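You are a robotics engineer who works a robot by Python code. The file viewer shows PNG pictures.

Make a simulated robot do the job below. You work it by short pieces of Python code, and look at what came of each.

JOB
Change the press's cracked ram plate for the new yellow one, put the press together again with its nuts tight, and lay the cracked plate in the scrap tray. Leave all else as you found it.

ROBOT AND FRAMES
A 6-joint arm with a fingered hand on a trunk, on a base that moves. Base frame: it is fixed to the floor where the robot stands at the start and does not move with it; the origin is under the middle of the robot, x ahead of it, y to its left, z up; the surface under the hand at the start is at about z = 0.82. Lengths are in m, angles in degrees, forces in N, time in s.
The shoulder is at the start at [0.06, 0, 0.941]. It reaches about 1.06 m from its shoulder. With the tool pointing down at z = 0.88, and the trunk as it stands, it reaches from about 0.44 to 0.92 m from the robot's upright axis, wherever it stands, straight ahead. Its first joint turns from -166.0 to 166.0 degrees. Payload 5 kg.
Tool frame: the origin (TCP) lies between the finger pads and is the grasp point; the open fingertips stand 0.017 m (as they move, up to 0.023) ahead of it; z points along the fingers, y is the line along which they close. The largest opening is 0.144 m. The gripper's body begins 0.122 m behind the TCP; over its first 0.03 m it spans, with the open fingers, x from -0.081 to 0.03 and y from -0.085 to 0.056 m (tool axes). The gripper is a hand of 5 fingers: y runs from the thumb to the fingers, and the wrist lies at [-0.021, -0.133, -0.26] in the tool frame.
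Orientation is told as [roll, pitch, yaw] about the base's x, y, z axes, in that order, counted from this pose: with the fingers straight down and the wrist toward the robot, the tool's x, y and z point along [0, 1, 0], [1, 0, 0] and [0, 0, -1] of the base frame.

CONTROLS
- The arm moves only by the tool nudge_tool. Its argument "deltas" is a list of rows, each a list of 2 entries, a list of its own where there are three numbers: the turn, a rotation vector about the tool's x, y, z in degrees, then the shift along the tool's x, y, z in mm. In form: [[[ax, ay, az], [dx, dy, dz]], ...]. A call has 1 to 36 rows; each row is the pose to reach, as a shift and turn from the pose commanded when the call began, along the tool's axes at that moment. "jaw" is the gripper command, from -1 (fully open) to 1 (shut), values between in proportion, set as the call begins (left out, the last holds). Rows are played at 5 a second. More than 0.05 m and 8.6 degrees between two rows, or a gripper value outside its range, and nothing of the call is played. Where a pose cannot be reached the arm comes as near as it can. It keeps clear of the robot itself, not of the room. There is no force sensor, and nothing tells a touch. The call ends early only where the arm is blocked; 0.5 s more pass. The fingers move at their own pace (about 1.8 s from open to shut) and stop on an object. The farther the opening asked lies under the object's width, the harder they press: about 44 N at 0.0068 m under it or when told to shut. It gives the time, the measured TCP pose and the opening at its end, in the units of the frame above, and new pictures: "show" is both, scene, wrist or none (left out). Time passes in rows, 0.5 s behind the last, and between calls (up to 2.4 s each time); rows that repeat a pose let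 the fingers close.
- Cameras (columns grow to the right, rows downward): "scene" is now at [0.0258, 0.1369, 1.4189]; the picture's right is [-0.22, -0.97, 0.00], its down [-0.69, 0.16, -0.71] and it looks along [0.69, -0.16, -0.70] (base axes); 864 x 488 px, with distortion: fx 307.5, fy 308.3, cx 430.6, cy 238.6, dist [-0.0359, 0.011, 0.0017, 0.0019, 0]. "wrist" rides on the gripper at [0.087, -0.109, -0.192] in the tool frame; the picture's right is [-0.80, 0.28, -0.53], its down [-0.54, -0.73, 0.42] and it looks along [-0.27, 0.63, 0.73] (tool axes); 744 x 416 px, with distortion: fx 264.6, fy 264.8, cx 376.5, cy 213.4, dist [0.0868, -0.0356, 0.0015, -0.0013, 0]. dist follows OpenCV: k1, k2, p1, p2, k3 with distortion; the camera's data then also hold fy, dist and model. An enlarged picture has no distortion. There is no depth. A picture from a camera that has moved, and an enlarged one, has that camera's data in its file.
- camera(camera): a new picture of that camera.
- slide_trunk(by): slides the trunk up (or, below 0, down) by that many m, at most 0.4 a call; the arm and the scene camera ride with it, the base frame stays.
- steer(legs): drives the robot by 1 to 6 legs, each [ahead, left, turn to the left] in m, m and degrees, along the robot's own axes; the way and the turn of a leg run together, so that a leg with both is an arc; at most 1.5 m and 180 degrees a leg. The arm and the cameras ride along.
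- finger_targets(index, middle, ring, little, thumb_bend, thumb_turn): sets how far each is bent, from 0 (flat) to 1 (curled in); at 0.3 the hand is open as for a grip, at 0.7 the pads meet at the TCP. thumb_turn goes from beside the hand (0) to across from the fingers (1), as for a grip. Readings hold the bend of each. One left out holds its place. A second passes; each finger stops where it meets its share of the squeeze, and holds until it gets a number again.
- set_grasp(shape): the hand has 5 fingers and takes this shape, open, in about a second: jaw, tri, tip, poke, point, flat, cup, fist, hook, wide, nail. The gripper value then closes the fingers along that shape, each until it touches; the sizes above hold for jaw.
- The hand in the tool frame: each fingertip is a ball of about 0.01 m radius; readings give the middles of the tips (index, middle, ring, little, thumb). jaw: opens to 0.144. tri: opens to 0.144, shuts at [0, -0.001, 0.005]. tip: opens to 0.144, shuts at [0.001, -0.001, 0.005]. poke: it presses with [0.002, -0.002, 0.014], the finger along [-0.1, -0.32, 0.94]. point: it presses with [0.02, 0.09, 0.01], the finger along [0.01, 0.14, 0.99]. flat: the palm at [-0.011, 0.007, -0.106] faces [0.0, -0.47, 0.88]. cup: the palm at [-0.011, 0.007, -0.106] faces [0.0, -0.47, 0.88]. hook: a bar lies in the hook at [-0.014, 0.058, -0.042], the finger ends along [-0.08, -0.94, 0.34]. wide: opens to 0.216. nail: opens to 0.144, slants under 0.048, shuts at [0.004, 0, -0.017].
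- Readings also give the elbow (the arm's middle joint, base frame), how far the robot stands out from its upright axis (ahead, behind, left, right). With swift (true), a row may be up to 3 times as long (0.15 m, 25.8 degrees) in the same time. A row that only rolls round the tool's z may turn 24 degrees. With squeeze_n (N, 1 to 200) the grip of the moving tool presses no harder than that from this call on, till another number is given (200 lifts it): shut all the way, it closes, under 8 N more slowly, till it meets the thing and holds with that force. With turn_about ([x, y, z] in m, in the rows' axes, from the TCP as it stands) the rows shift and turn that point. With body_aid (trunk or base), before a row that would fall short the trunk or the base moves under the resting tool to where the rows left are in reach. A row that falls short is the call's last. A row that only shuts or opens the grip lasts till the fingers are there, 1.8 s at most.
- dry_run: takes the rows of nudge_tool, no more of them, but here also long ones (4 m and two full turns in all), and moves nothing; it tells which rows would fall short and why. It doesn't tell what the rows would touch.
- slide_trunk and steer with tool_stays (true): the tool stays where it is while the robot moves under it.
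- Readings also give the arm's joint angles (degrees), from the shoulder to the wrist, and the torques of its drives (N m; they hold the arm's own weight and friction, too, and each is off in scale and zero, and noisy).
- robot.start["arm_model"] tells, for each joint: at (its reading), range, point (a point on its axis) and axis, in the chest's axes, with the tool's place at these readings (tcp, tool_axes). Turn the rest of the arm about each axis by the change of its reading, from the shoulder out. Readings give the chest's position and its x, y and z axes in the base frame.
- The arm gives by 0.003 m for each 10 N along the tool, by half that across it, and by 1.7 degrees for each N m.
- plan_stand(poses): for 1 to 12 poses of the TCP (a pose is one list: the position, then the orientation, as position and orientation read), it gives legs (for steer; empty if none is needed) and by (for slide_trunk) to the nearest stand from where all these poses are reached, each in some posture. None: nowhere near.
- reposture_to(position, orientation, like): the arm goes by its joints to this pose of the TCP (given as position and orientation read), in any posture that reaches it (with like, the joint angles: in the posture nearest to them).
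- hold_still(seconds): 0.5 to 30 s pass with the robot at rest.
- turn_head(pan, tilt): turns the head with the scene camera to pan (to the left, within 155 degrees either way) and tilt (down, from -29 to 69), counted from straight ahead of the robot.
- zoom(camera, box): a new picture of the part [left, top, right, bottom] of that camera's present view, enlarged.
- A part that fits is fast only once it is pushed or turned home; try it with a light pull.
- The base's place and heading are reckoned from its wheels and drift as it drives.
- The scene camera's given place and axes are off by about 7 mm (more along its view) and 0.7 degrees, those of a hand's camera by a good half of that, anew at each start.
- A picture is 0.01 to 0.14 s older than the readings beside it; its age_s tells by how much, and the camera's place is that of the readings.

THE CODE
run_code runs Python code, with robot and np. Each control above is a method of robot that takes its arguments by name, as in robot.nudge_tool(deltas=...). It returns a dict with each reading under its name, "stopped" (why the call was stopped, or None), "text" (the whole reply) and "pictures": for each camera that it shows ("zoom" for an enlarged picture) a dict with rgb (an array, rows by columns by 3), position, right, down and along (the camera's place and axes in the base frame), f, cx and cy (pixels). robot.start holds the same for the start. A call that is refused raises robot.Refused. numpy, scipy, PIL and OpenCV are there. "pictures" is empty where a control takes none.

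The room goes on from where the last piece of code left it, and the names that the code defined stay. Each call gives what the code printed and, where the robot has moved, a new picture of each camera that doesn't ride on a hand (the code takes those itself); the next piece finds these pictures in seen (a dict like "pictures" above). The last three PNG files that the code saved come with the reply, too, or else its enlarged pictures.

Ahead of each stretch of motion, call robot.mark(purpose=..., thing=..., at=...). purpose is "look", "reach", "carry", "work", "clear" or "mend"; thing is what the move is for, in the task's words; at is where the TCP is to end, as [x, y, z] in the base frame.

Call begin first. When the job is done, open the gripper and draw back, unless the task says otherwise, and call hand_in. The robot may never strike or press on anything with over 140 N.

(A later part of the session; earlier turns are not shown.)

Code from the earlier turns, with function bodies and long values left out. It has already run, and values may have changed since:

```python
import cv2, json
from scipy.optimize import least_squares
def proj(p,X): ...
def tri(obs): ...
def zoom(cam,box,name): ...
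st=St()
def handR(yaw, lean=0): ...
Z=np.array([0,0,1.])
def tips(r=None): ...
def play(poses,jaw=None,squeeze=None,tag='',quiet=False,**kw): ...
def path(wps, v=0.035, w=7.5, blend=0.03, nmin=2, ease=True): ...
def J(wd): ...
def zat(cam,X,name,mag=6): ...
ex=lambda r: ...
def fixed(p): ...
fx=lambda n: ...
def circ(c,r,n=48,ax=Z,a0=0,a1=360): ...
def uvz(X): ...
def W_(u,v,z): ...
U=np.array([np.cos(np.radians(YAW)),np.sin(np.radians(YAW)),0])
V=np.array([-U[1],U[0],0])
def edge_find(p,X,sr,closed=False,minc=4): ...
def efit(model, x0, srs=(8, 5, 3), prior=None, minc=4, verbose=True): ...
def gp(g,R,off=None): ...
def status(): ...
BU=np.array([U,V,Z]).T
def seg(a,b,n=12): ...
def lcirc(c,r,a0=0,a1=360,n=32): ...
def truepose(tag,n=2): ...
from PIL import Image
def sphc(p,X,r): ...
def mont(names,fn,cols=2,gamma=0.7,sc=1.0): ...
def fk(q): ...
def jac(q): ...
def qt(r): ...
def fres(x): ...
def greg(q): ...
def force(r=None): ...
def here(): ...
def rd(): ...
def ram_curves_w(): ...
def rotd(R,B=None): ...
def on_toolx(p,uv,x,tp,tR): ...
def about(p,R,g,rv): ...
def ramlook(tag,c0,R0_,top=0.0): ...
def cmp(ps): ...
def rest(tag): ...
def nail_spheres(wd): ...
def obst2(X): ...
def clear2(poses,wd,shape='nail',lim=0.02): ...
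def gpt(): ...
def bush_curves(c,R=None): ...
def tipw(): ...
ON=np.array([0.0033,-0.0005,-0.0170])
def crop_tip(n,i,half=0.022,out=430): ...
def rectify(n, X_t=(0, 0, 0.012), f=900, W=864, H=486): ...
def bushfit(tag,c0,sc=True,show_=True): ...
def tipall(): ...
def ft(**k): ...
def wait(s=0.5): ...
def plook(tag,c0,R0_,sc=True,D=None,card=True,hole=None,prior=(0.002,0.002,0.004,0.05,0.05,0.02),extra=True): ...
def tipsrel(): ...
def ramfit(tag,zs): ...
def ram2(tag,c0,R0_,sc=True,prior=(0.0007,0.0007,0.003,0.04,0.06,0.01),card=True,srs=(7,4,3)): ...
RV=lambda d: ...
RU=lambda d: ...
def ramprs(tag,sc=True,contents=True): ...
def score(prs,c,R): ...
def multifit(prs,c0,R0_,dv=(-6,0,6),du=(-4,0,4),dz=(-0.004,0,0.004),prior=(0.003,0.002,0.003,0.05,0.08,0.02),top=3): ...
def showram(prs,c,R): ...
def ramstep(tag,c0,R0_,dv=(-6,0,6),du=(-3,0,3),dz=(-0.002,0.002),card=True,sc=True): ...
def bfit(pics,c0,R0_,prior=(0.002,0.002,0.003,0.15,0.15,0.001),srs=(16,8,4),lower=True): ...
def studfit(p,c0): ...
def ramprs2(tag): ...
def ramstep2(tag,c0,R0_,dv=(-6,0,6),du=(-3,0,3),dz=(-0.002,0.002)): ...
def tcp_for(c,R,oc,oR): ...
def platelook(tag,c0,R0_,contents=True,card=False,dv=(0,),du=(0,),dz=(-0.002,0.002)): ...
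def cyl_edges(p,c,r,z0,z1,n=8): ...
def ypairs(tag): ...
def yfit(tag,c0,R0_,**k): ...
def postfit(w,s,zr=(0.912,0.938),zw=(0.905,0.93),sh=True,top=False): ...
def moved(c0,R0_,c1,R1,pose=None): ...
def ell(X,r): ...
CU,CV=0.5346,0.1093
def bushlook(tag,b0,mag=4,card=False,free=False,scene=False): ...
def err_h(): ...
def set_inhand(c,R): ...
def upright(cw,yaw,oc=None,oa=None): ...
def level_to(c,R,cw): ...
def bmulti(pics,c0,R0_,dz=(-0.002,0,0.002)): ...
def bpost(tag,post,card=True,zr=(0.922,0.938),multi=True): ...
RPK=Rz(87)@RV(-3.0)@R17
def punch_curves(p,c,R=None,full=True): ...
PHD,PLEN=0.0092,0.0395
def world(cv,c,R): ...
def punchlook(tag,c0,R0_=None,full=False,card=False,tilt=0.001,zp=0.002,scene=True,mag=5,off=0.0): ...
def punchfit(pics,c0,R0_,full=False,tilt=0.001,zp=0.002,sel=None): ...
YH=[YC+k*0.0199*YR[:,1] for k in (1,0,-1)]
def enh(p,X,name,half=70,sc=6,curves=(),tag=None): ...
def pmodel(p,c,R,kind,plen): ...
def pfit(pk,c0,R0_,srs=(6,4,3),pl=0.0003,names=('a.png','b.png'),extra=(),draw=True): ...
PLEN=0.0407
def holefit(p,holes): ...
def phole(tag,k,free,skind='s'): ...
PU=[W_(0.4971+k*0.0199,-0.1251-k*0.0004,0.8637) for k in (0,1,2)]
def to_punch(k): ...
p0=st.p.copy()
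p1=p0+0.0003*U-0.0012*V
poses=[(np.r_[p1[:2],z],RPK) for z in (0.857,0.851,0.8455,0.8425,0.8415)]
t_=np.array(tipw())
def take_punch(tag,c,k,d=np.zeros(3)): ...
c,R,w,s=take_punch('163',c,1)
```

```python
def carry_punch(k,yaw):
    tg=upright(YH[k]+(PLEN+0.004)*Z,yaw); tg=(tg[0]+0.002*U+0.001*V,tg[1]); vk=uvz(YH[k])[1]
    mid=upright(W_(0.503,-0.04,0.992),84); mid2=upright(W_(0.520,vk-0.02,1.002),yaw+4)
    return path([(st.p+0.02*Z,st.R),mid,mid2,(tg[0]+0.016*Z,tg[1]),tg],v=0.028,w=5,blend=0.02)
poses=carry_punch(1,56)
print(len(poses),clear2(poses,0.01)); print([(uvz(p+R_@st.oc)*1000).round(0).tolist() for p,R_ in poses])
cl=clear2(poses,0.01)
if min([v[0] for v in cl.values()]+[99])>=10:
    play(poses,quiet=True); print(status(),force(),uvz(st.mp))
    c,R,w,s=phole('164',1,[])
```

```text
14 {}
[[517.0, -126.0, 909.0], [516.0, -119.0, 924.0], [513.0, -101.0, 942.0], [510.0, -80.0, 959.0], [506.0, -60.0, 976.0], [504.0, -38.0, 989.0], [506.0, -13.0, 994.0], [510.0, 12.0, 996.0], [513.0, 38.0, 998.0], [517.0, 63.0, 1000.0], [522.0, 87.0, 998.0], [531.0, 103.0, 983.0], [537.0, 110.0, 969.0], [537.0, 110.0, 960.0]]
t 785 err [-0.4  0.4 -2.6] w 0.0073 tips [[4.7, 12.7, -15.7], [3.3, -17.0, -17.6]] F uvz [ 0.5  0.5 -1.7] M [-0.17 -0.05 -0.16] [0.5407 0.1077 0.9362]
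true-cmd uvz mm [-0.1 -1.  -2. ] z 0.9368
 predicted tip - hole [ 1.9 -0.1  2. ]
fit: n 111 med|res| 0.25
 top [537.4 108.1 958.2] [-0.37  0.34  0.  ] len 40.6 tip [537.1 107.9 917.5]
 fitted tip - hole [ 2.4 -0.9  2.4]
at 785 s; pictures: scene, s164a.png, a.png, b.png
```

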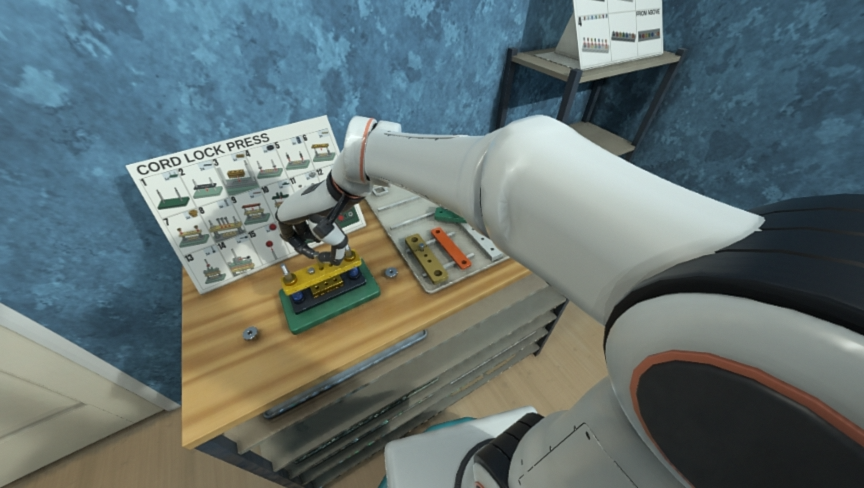

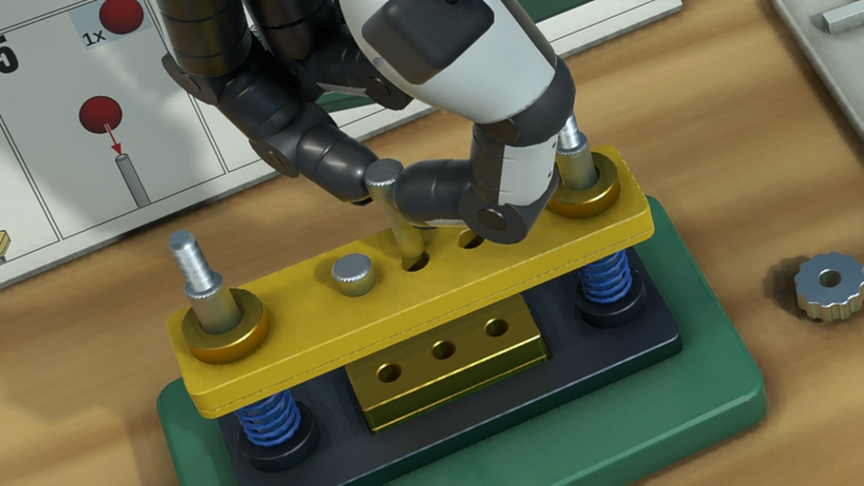

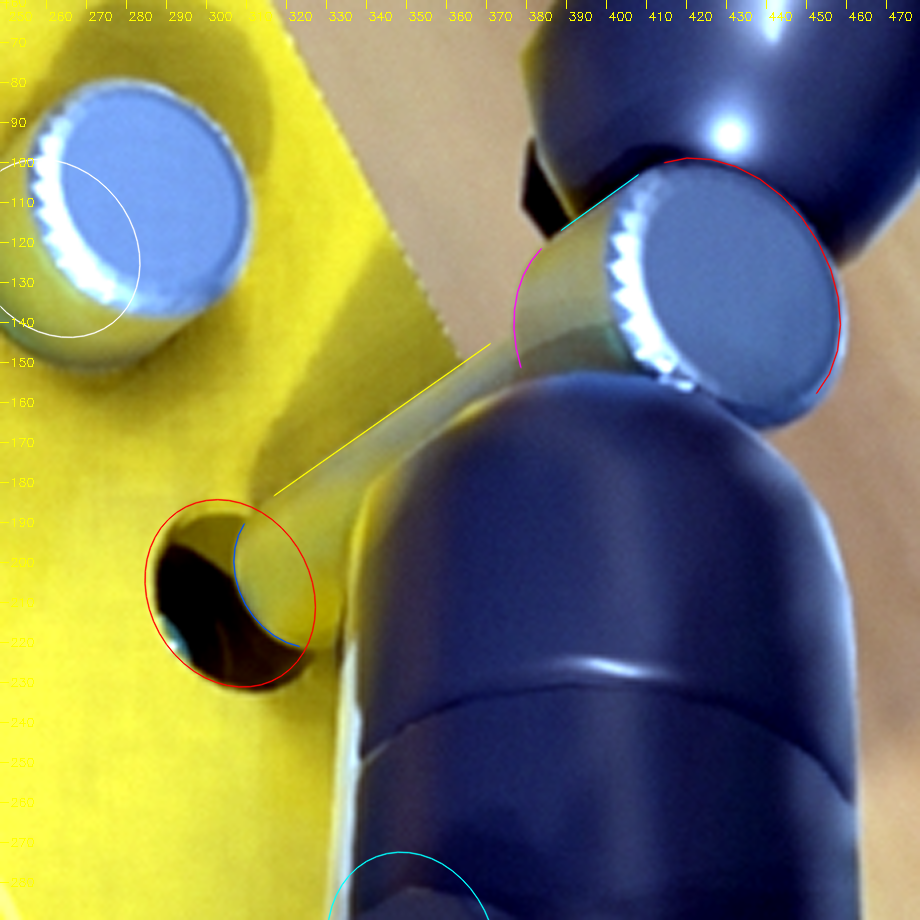

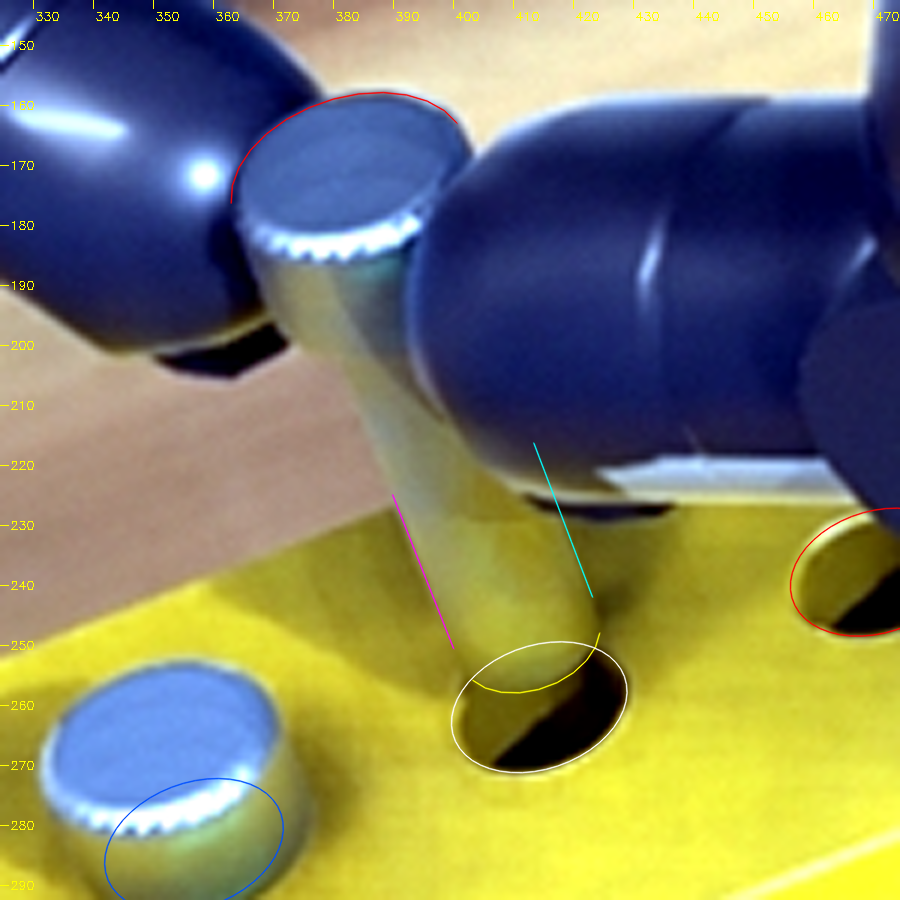

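```python
p0,R0_=here(); p1=p0-0.0017*U+0.0004*V
play([(p1-0.0005*Z,R0_),(p1-0.0013*Z,R0_)],quiet=True); print(status(),force(),uvz(st.mp))
def phole2(tag,k):
    truepose(tag)
    c0=st.tp+st.tR@st.oc; a=st.tR@st.oa; R0_=ex(np.cross(Z,a))@BU
    w=fixed(zat('wrist',c0-0.03*Z,'w'+tag+'a',4.5)); s=fixed(zat('scene',c0-0.03*Z,'s'+tag+'a',6))
    print(' predicted tip - hole',(uvz(c0-PLEN*a-YH[k])*1000).round(1))
    for p,kd,n in ((w,'w','a.png'),(s,'s','b.png')): enh(p,c0-PLEN*a,n,half=60 if kd=='w' else 40,sc=6 if kd=='w' else 9,curves=[circ(YH[k],0.0049),circ(c0-PLEN*a,0.0039)])
    return w,s
set_inhand(c,R)
w,s=phole2('165',1)
```

```text
t 786 err [-0.5 -0.6 -1.5] w 0.0073 tips [[4.7, 12.7, -15.7], [3.3, -17.0, -17.6]] F uvz [-0.2 -0.7 -1.5] M [0.07 0.13 0.02] [0.5387 0.1072 0.936 ]
true-cmd uvz mm [-0.8 -0.4 -1.7] z 0.9357
 predicted tip - hole [0.  0.2 1.3]
at 786 s; pictures: scene, s165a.png, a.png, b.png
```

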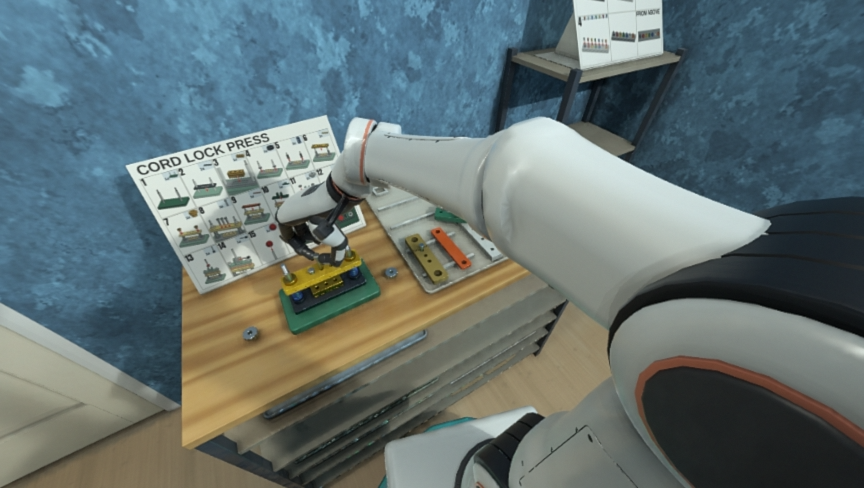

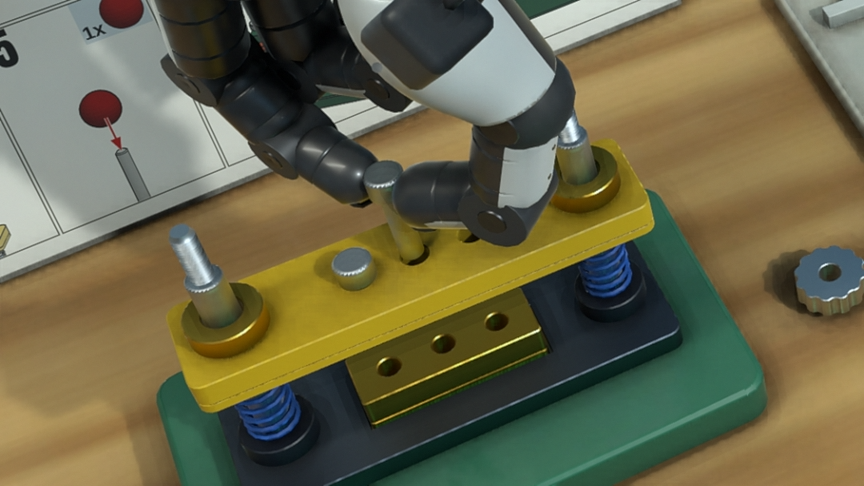

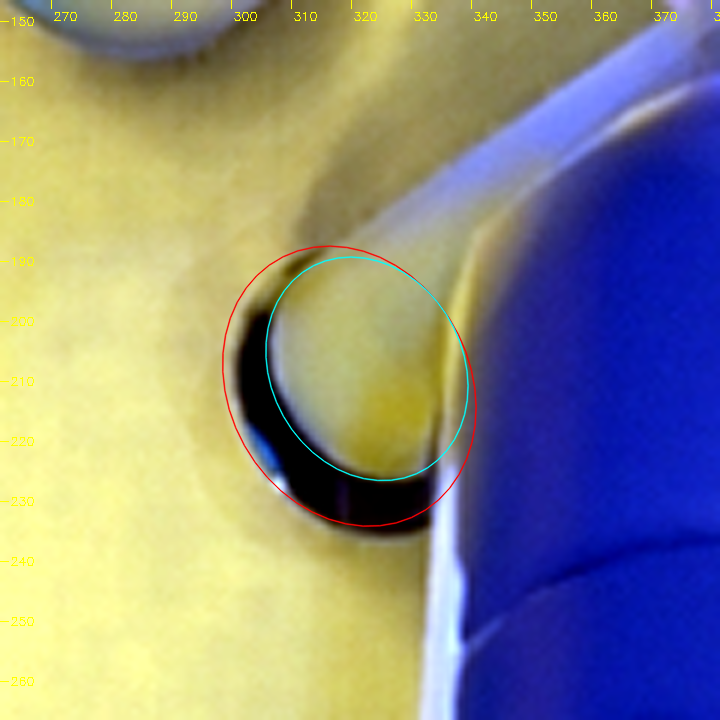

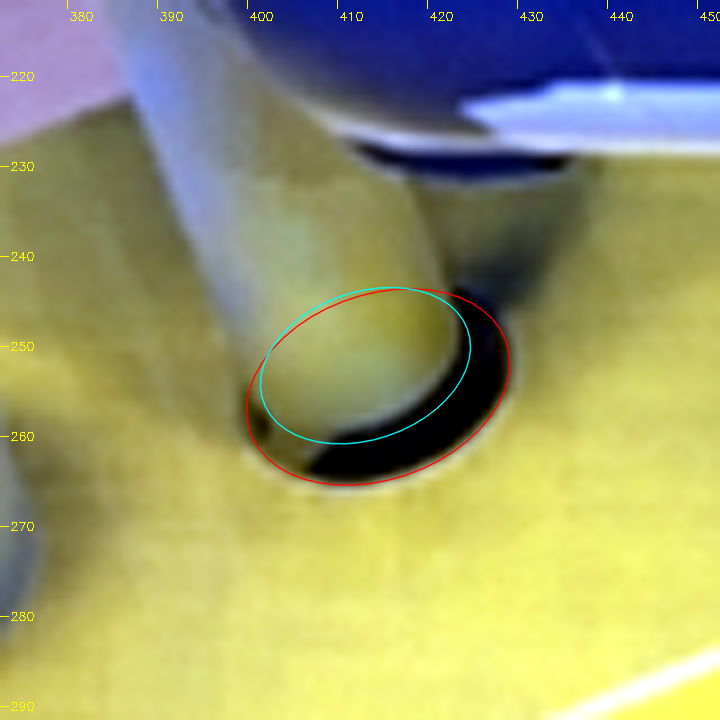

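```python
p0,R0_=here(); p1=p0-0.0006*V
play([(p1-dz*Z,R0_) for dz in (0.0005,0.0025,0.006,0.011,0.017,0.020)],quiet=True); print(status(),force(),uvz(st.mp))
st.tp,st.tR=st.mp.copy(),st.mR.copy()
c0=st.tp+st.tR@st.oc; print(uvz(c0))
w=zat('wrist',c0-0.015*Z,'w166a',4.5); s=zat('scene',c0-0.015*Z,'s166a',6)
```

```text
t 787 err [-2.   0.1 -0.7] w 0.0028 tips [[5.4, 9.4, -15.8], [2.6, -13.7, -18.8]] F uvz [ 1.9 -0.2 -1.3] M [-0.07  0.03 -0.11] [0.5374 0.1077 0.9168]
[0.5338 0.1097 0.9382]
at 788 s; pictures: scene, w166a.png, s166a.png
```

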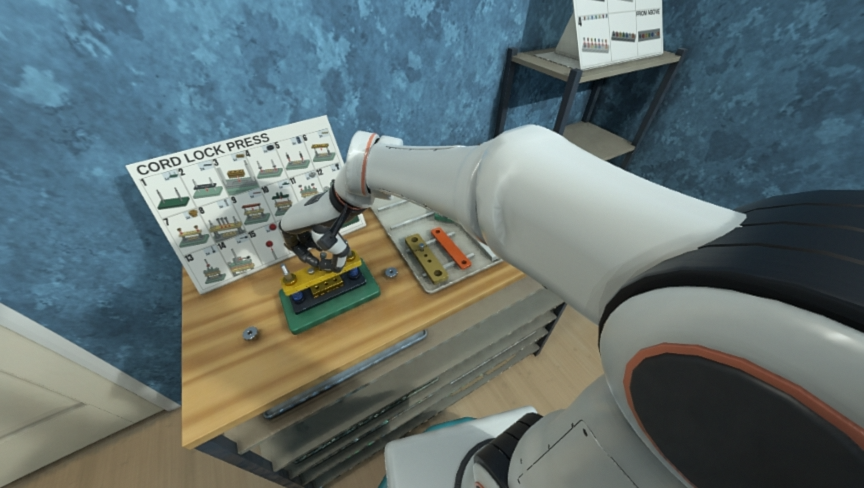

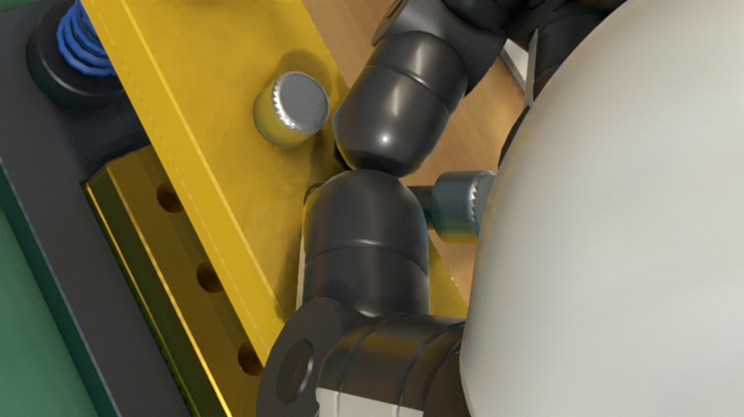

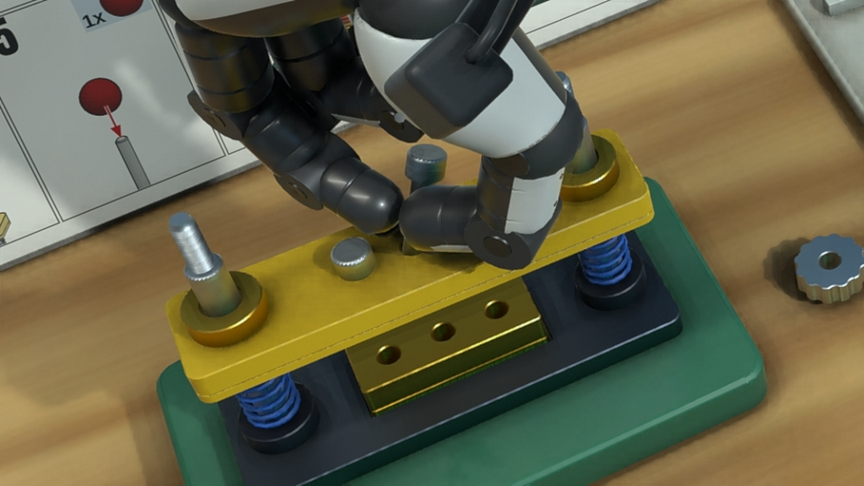

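```python
truepose('166')
w=fixed(zat('wrist',YH[1]+0.018*Z+0.008*U,'w166b',6)); s=fx('s166a')
print(tipw(), status())
enh(w,YH[1]+0.018*Z+0.008*U,'a.png',half=190,sc=2.6,curves=[circ(YH[1],0.0049)]); enh(s,YH[1]+0.015*Z,'b.png',half=80,sc=6,curves=[circ(YH[1],0.0049)])
```

```text
true-cmd uvz mm [-1.6  0.3 -0.6] z 0.9169
[[541.2, 116.7, 933.3], [524.9, 99.9, 935.1]] t 787 err [-2.   0.1 -0.7] w 0.0028 tips [[5.4, 9.4, -15.8], [2.6, -13.7, -18.8]]
at 788 s; pictures: w166b.png, a.png, b.png
```

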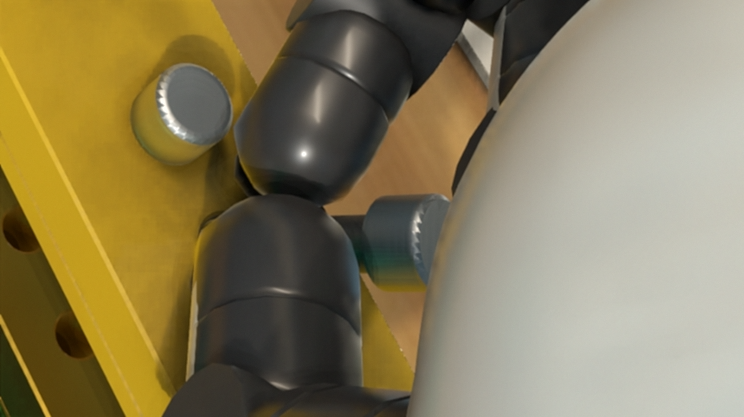

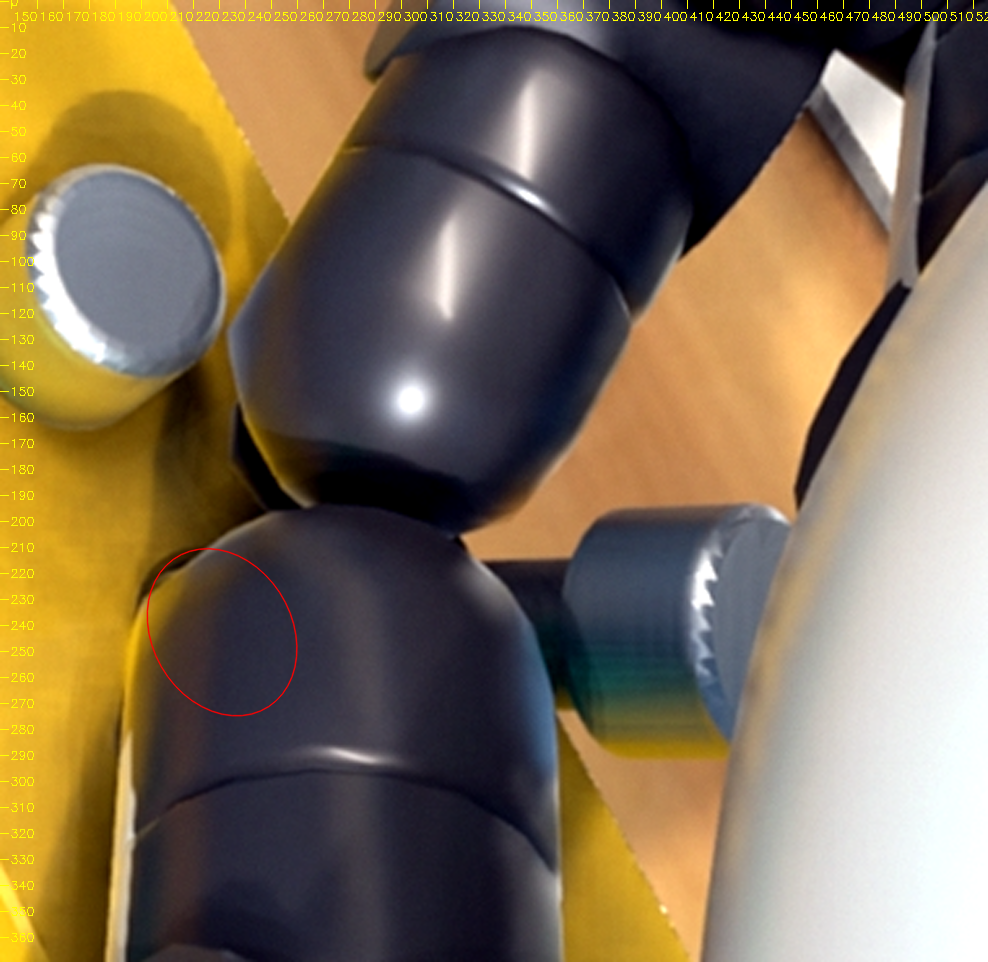

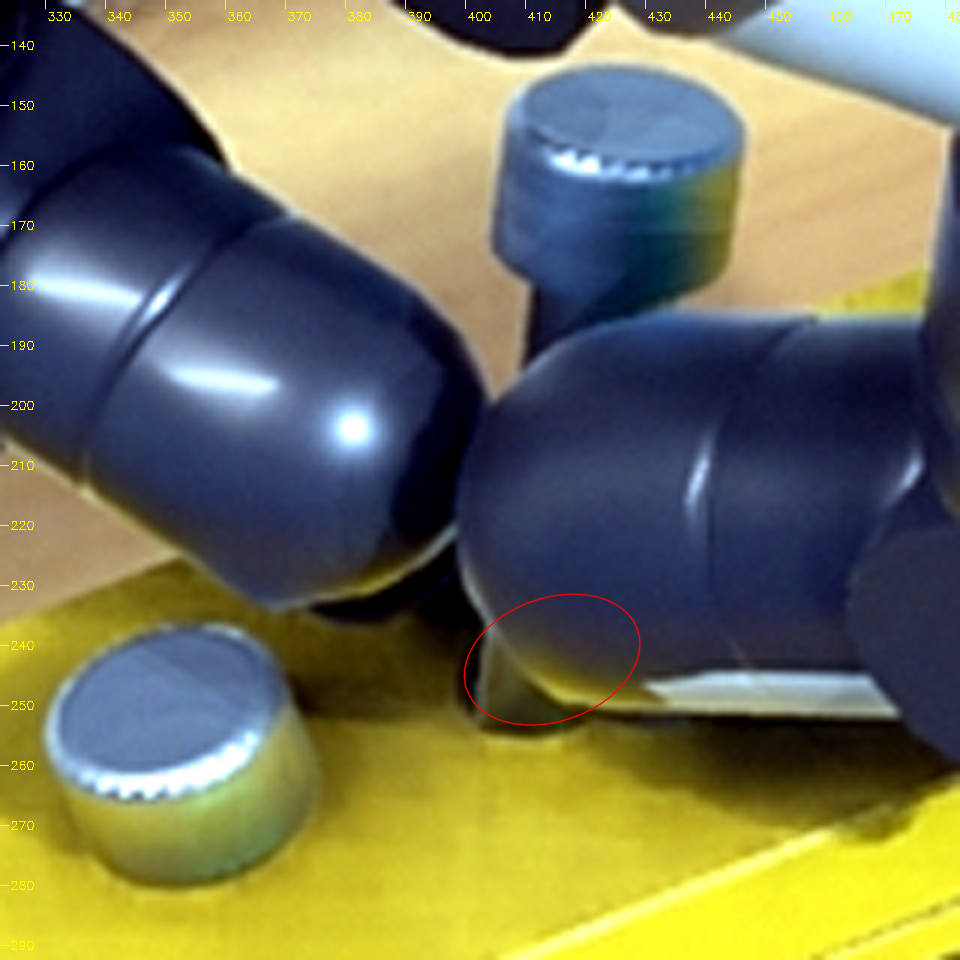

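```python
def hmodel(p,c,R,kind):
    d=R.T@(p['position']-c); a=np.degrees(np.arctan2(d[1],d[0])); t=np.array([-np.sin(np.radians(a)),np.cos(np.radians(a)),0])
    o=[seg(sg*0.0064*t+[0,0,-0.0015],sg*0.0064*t+[0,0,-PHD+0.001],6) for sg in (1,-1)]
    if kind=='w': o+=[lcirc([0,0,-PHD+0.0004],0.0063,a-80,a+80,14),seg(-0.004*t+[0,0,-PHD-0.0035],-0.004*t+[0,0,-PHD-0.007],5)]
    else: o+=[lcirc([0,0,-0.0008],0.0063,a+100,a+260,14),seg(-0.004*t+[0,0,-PHD-0.004],-0.004*t+[0,0,-PHD-0.008],5),seg(-0.004*t+[0,0,-PLEN+0.007],-0.004*t+[0,0,-PLEN+0.002],5)]
    return world(o,c,R)
top=tri([(s,(426.5,152)),(w,(437,240))]) if False else None
best=[]
for tl in (22,28,34):
    for az in (-25,-40,-55):
        a=np.cos(np.radians(tl))*Z+np.sin(np.radians(tl))*(np.cos(np.radians(az))*U+np.sin(np.radians(az))*V)
        k=np.cross(Z,a); R0_=ex(k/np.linalg.norm(k)*np.radians(tl))@BU; c0=YH[1]-0.001*Z+PLEN*a
        def un(x): R=ex(x[3]*U+x[4]*V)@R0_; return c0+x[:3],R
        def model(x): c,R=un(x); return [(p,cv) for p,kd in ((w,'w'),(s,'s')) for cv in hmodel(p,c,R,kd)]
        x=efit(model,np.zeros(5),srs=(20,10,5,3),prior=np.array([0.004]*3+[0.1]*2),minc=3,verbose=False); c,R=un(x)
        res=np.concatenate([np.abs(((proj(p,X)-e)*n).sum(1))[ok] for (p,X) in model(x) for e,n,ok in [edge_find(p,X,3,minc=3)]])
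        best.append(((res<1).sum(),c,R))
best.sort(key=lambda b:-b[0])
for n,c,R in best[:4]: print(n,(uvz(c)*1000).round(1),rotd(R),'tip-hole',(uvz(c-PLEN*R[:,2]-YH[1])*1000).round(1))
_,c,R=best[0]
for nm,t in (('index',0),('thumb',4),('middle',1)):
    q=st.tp+st.tR@tips()[t]; dq=q-c; al=dq@R[:,2]; print(nm,'along %.1f dist %.1f'%(al*1000,np.linalg.norm(dq-al*R[:,2])*1000))
print('in tool top',st.tR.T@(c-st.tp),'tip',st.tR.T@(c-PLEN*R[:,2]-st.tp))
enh(w,YH[1]+0.018*Z+0.008*U,'a.png',half=190,sc=2.6,curves=[circ(YH[1],0.0049)]+hmodel(w,c,R,'w')); enh(s,YH[1]+0.015*Z,'b.png',half=80,sc=6,curves=[circ(YH[1],0.0049)]+hmodel(s,c,R,'s'))
```

```text
34 [564.8  91.7 930.6] [26.44 25.12 -1.35] tip-hole [ 13.6   0.8 -17.3]
32 [535.4  94.1 953.1] [ 19.75 -12.95   4.26] tip-hole [ 9.1 -0.7  0.7]
29 [549.4  91.7 946.5] [28.39 41.44 -5.4 ] tip-hole [-10.1   2.    5.4]
25 [549.1  94.5 947.2] [25.69 52.78 -3.55] tip-hole [-16.4   2.   10.9]
index along -18.2 dist 29.2
thumb along -16.0 dist 37.7
middle along 44.1 dist 56.3
in tool top [-0.0289  0.0119 -0.0137] tip [-0.0054  0.0087  0.0194]
at 788 s; pictures: a.png, b.png
```

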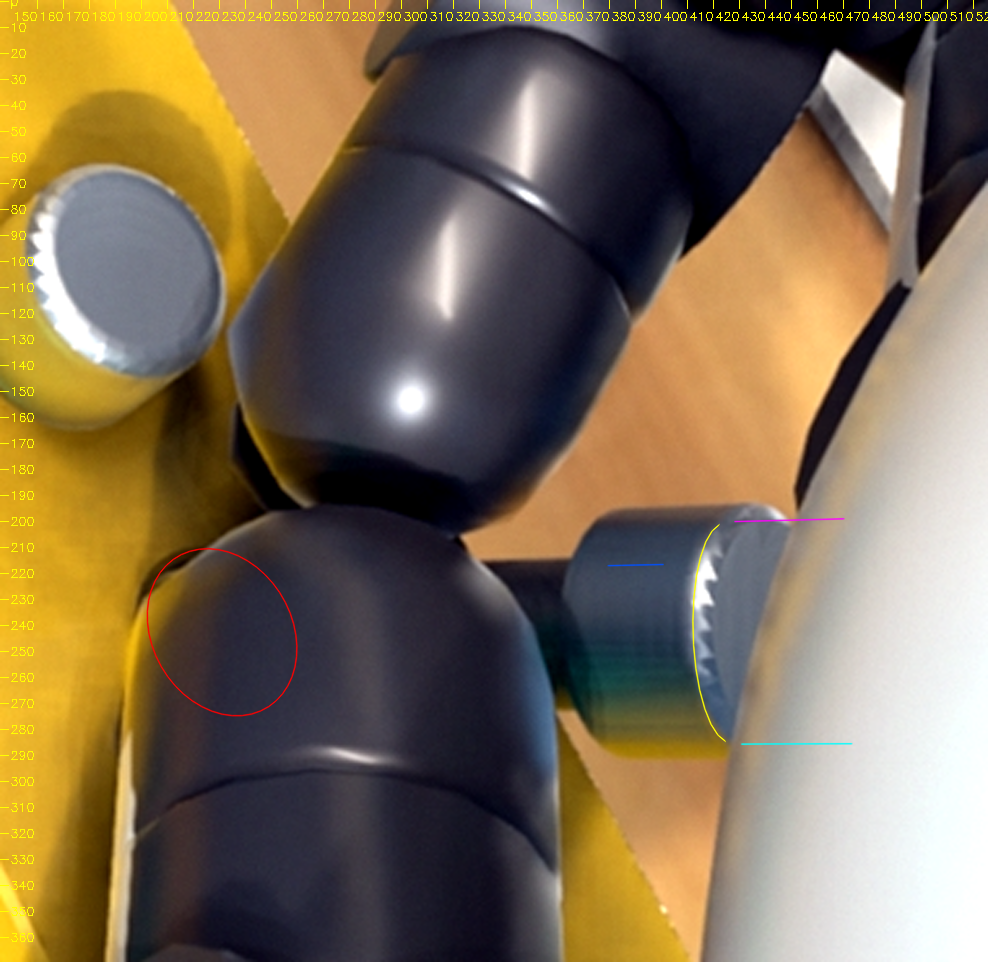

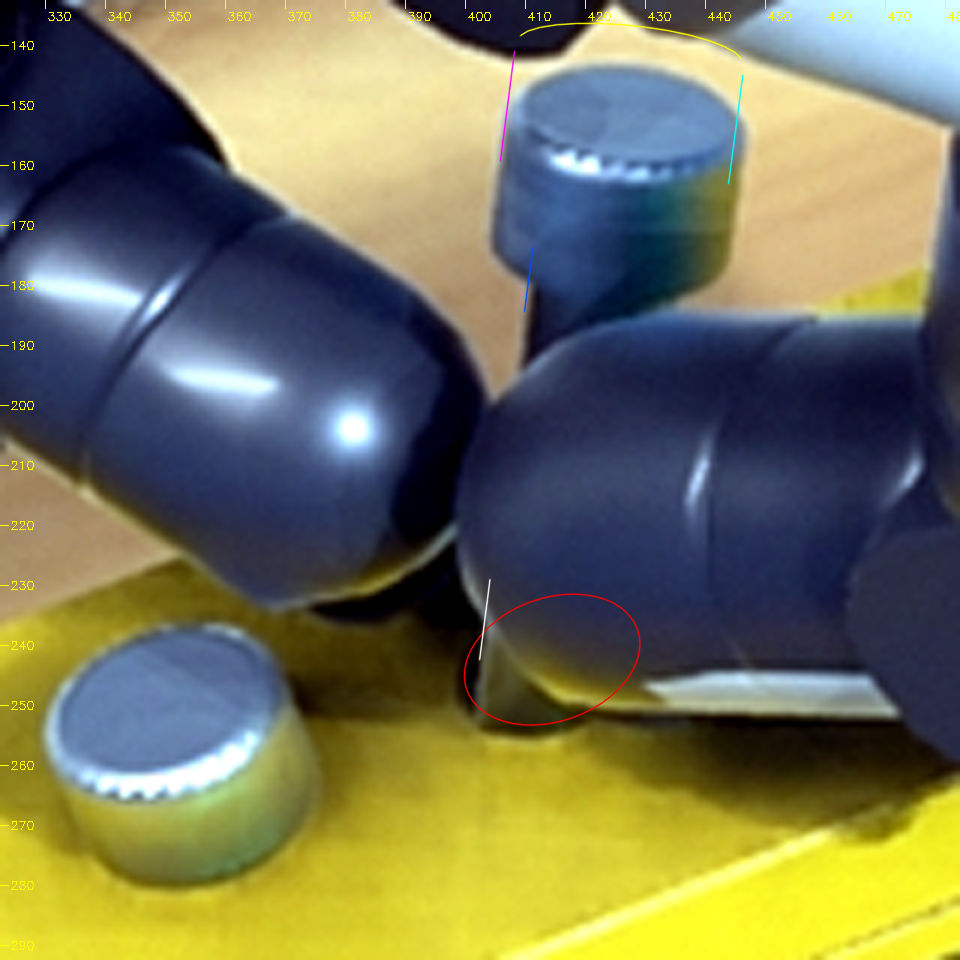

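```python
def dist_curve(p,X,pt):
    uv=proj(p,X); a,b=uv[:-1],uv[1:]; d=b-a; t=np.clip(((pt-a)*d).sum(1)/(d*d).sum(1),0,1); e=pt-(a+t[:,None]*d); i=np.argmin((e*e).sum(1))
    n=np.array([-d[i,1],d[i,0]])/np.linalg.norm(d[i]); return np.sign(e[i]@n)*np.linalg.norm(e[i])
def feats(p,c,R):
    d=R.T@(p['position']-c); a=np.degrees(np.arctan2(d[1],d[0])); t=np.array([-np.sin(np.radians(a)),np.cos(np.radians(a)),0])
    F_=dict(hL=seg(-0.0064*t+[0,0,0.004],-0.0064*t+[0,0,-0.014]),hR=seg(0.0064*t+[0,0,0.004],0.0064*t+[0,0,-0.014]),
      sL=seg(-0.004*t+[0,0,-0.005],-0.004*t+[0,0,-0.05]),sR=seg(0.004*t+[0,0,-0.005],0.004*t+[0,0,-0.05]),
      far=lcirc([0,0,-0.0004],0.0060,a+90,a+270,24),rim=lcirc([0,0,-0.001],0.0064,a-90,a+90,24),bot=lcirc([0,0,-PHD+0.0004],0.0063,a-90,a+90,24))
    return {k:c+v@R.T for k,v in F_.items()}
obs_=[(s,'hL',(406.5,155)),(s,'hL',(404.6,172)),(s,'hR',(446.5,156)),(s,'hR',(444.2,174)),(s,'sL',(410.8,181)),(s,'sL',(409.8,192)),(s,'sL',(403.5,238)),(s,'sL',(402,249)),(s,'far',(426,143.3)),(s,'rim',(426,162.5)),(s,'bot',(409,178.5)),(s,'bot',(440,180.5)),
      (w,'hL',(387,194.5)),(w,'hL',(426,193.7)),(w,'hR',(387,290.5)),(w,'hR',(420,291)),(w,'bot',(358,240)),(w,'rim',(407,240)),(w,'sL',(332,215.5)),(w,'sL',(357,215)),(w,'sR',(358,272))]
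tl,az=28,-40
a=np.cos(np.radians(tl))*Z+np.sin(np.radians(tl))*(np.cos(np.radians(az))*U+np.sin(np.radians(az))*V)
k=np.cross(Z,a); R0_=ex(k/np.linalg.norm(k)*np.radians(tl))@BU; c0=YH[1]-0.003*Z+PLEN*a
def un(x): return c0+x[:3],ex(x[3]*U+x[4]*V)@R0_
for wt in (0,1):
    def f(x):
        c,R=un(x); Fs={id(p):feats(p,c,R) for p in (w,s)}
        r=[dist_curve(p,Fs[id(p)][k],np.array(pt,float))*(1 if p is s else 0.5) for p,k,pt in obs_]
        q=c-(c[2]-YH[1][2])/R[2,2]*R[:,2]-YH[1]
        return np.r_[r,wt*q[:2]/0.0007]
    r=least_squares(f,np.zeros(5),x_scale=1e-3); c,R=un(r.x)
    print(wt,r.fun.round(1)); print((uvz(c)*1000).round(1),rotd(R),'tilt',np.degrees(np.arccos(R[2,2])).round(1),'tip-hole',(uvz(c-PLEN*R[:,2]-YH[1])*1000).round(1))
for nm,t in (('index',0),('thumb',4),('middle',1)):
    q=st.tp+st.tR@tips()[t]; dq=q-c; al=dq@R[:,2]; print(nm,'along %.1f dist %.1f'%(al*1000,np.linalg.norm(dq-al*R[:,2])*1000))
print('in tool top',st.tR.T@(c-st.tp),'tip',st.tR.T@(c-PLEN*R[:,2]-st.tp),'axis',st.tR.T@R[:,2])
enh(w,YH[1]+0.018*Z+0.008*U,'a.png',half=190,sc=2.6,curves=[circ(YH[1],0.0049),c+lcirc([0,0,-PLEN],0.004)@R.T]+list(feats(w,c,R).values())); enh(s,YH[1]+0.015*Z,'b.png',half=80,sc=6,curves=[circ(YH[1],0.0049),c+lcirc([0,0,-PLEN],0.004)@R.T]+list(feats(s,c,R).values()))
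```

```text
0 [ 0.6  0.3  0.7  0.5  0.5  0.   0.3  0.3  0.3 -0.8  0.2 -0.2 -0.  -0.4 -0.3 -0.5  0.7  0.2 -0.8 -0.9 -0.   0.  -0. ]
[541.5  94.4 947.3] [23.    9.41  2.88] tilt 24.8 tip-hole [-0.1  1.3 -4.7]
1 [ 0.7  0.3  0.8  0.6  0.5  0.   0.2  0.2  0.3 -0.6  0.3 -0.2 -0.1 -0.5 -0.3 -0.4  0.5  0.2 -0.9 -1.  -0.   0.1 -0.5]
[541.   94.4 947.8] [23.21  9.86  2.85] tilt 25.2 tip-hole [-0.8  1.4 -4.1]
index along -21.8 dist 15.3
thumb along -16.5 dist 13.4
middle along 46.1 dist 19.2
in tool top [-0.0116 -0.004  -0.0314] tip [ 0.0045 -0.0015  0.006 ] axis [-0.3941 -0.0617 -0.917 ]
at 788 s; pictures: a.png, b.png
```

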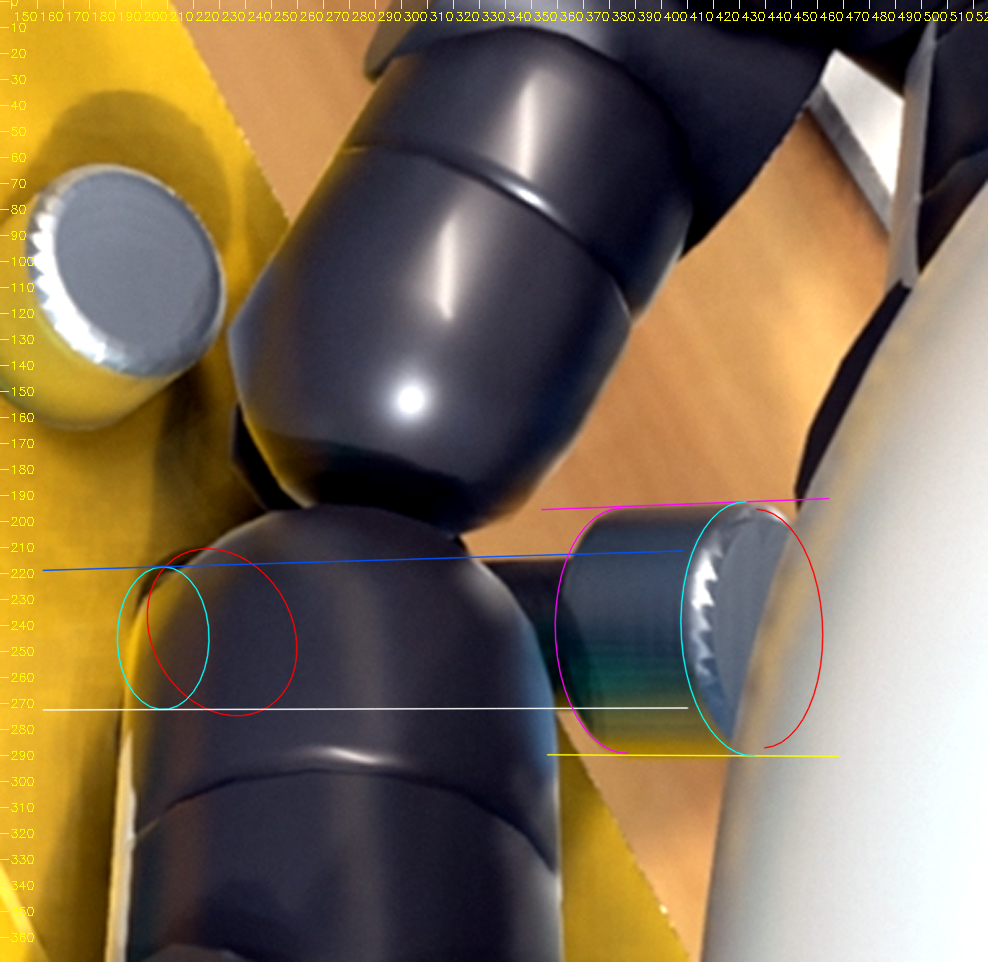

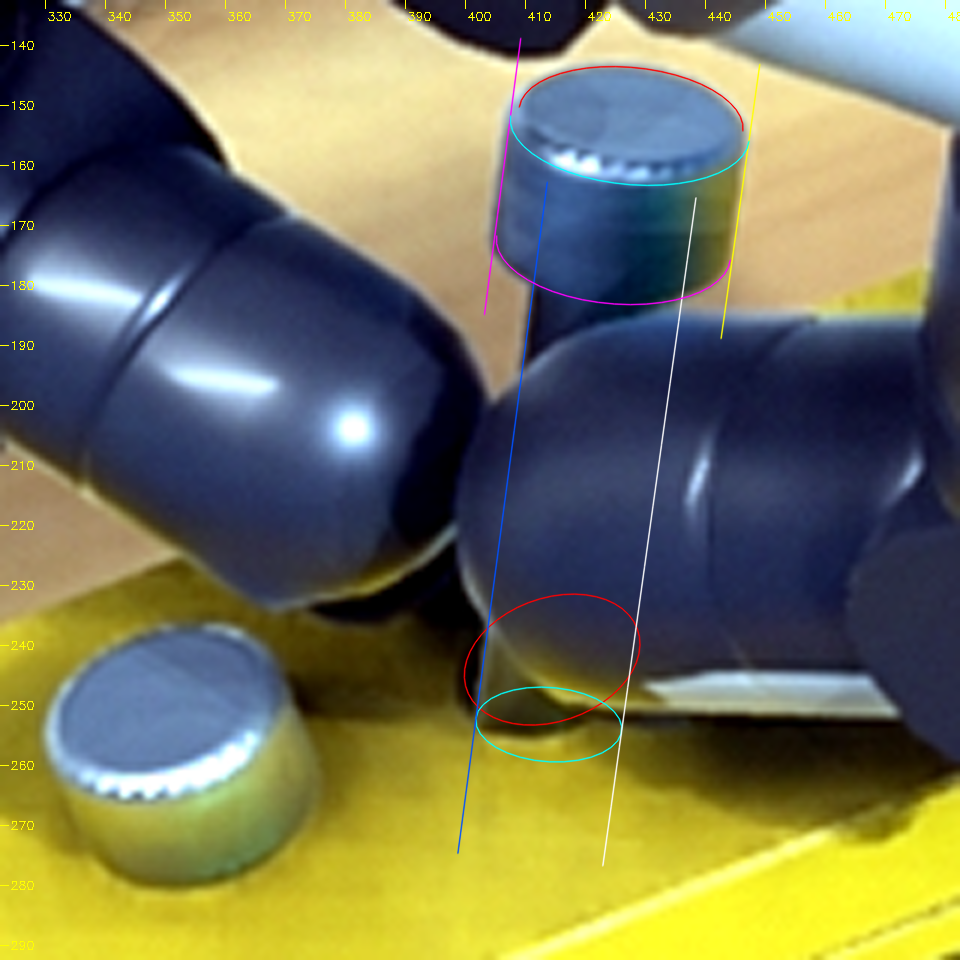

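```python
lean=R[:,2].copy(); lean[2]=0; lean/=np.linalg.norm(lean); print(uvz(lean))
g=YH[1]+0.002*lean+(st.p-st.tp); g[2]=st.p[2]
p0,R0_=here(); poses=[]
for t in (0.15,0.45,0.8,1.0):
    p,R_=about(p0,R0_,g,np.array([0,0,-15.0*t])); poses.append((p-0.0048*t*lean-0.0008*t*Z,R_))
print(clear2(poses,0.003))
robot.mark(purpose='mend',thing='second punch, caught leaning in its hole',at=list(map(float,poses[-1][0])))
play(poses,quiet=True); print(status(),force(),uvz(st.mp))
truepose('167'); print(tipw())
w=fixed(zat('wrist',YH[1]+0.018*Z+0.004*U,'w167a',6)); s=fixed(zat('scene',YH[1]+0.01*Z,'s167a',6))
enh(s,YH[1]+0.015*Z,'b.png',half=80,sc=6,curves=[circ(YH[1],0.0049)])
```

```text
[ 0.4143 -0.9101  0.    ]
{'stack': (10, 3), 'studR': (19, 3), 'punch': (6, 0)}
t 789 err [-0.8  1.1 -0.3] w 0.0000 tips [[5.0, 6.3, -16.9], [2.8, -9.6, -19.0]] F uvz [ 0.3  0.2 -1.1] M [-0.18  0.09 -0.13] [0.5369 0.1121 0.9164]
true-cmd uvz mm [-1.2  0.3 -0.9] z 0.9158
[[539.1, 117.5, 933.1], [525.4, 109.0, 934.3]]
at 789 s; pictures: scene, w167a.png, s167a.png, b.png
```

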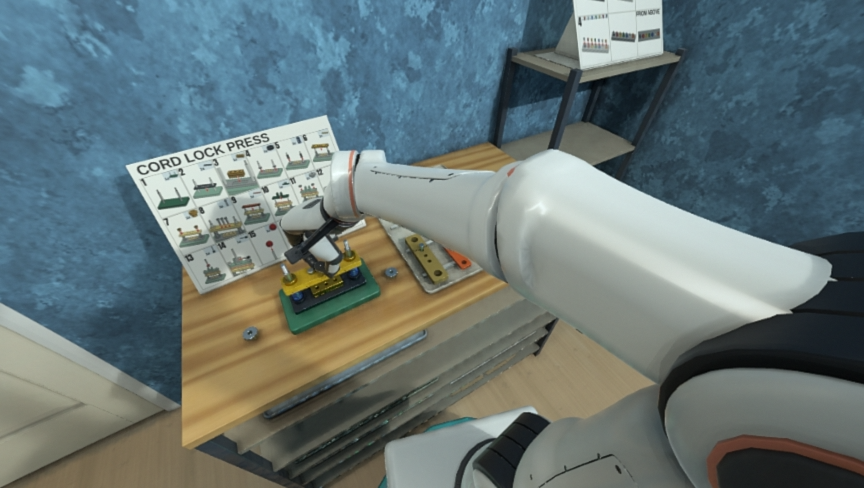

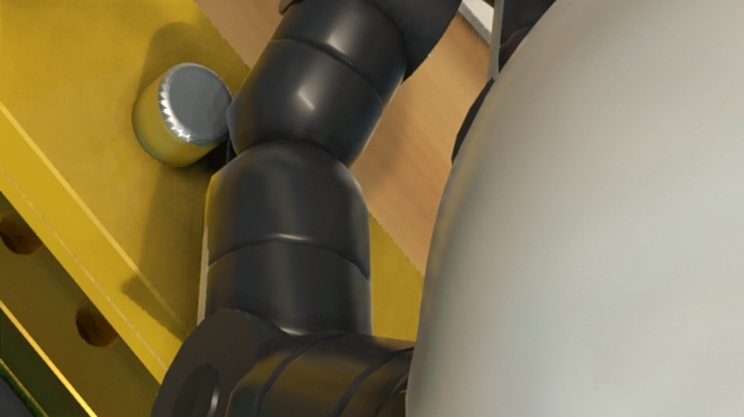

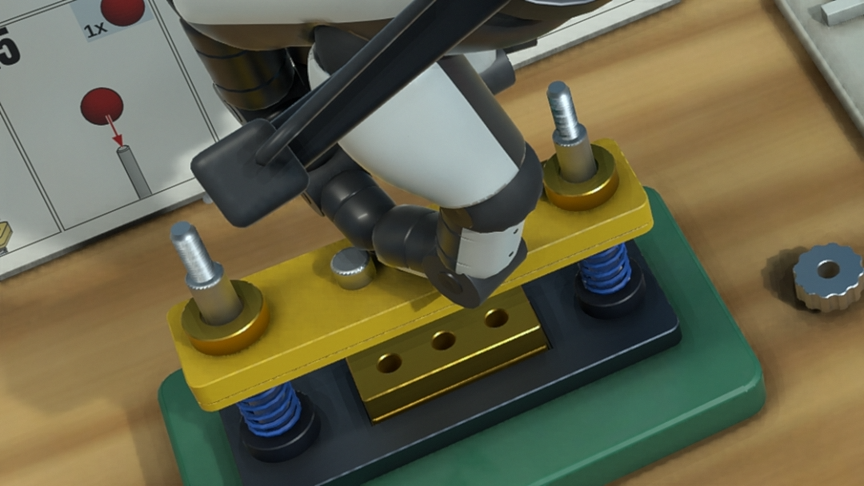

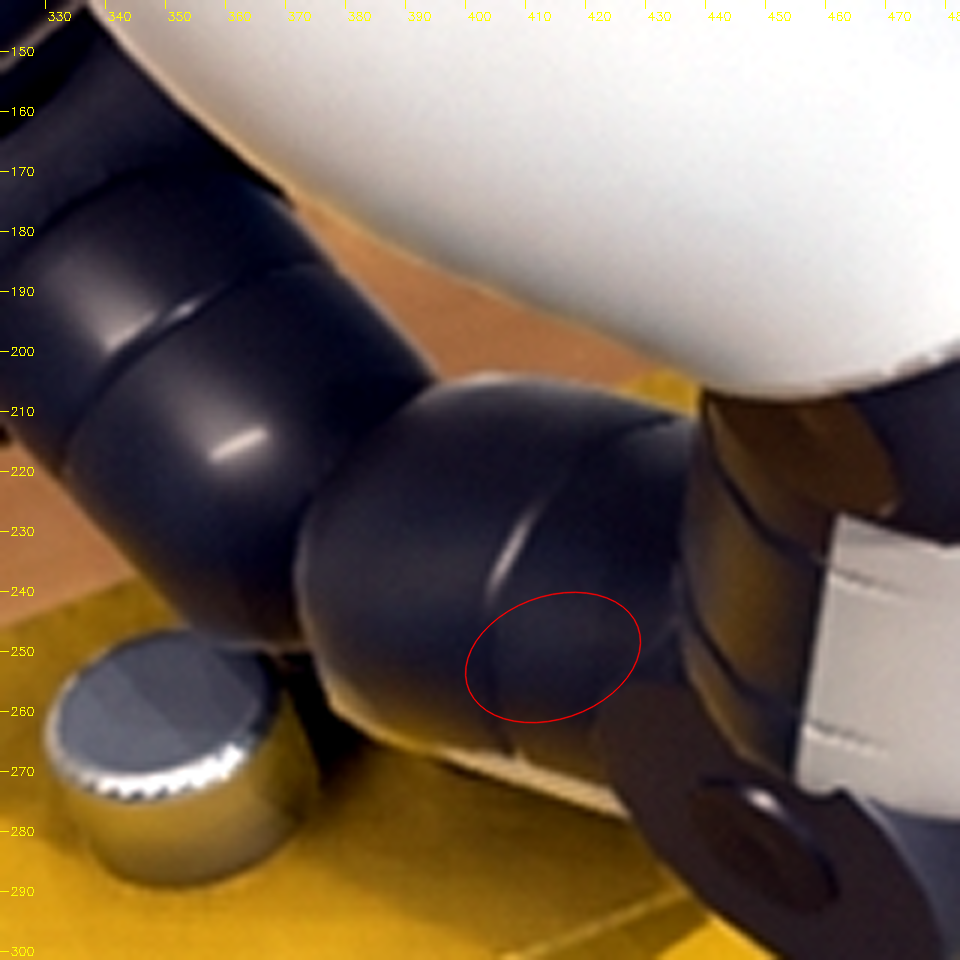

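```python
r=robot.camera(camera='wrist'); p=r['pictures']['wrist']
Image.fromarray(cv2.resize(p['rgb'],None,fx=2,fy=2,interpolation=cv2.INTER_CUBIC)).save('a.png')
z1=zoom('scene',[190,190,478,352],'s167b')
Image.fromarray(cv2.resize(z1['rgb'],None,fx=1.6,fy=1.6,interpolation=cv2.INTER_CUBIC)).save('b.png')
```

```text
at 789 s; pictures: a.png, s167b.png, b.png
```

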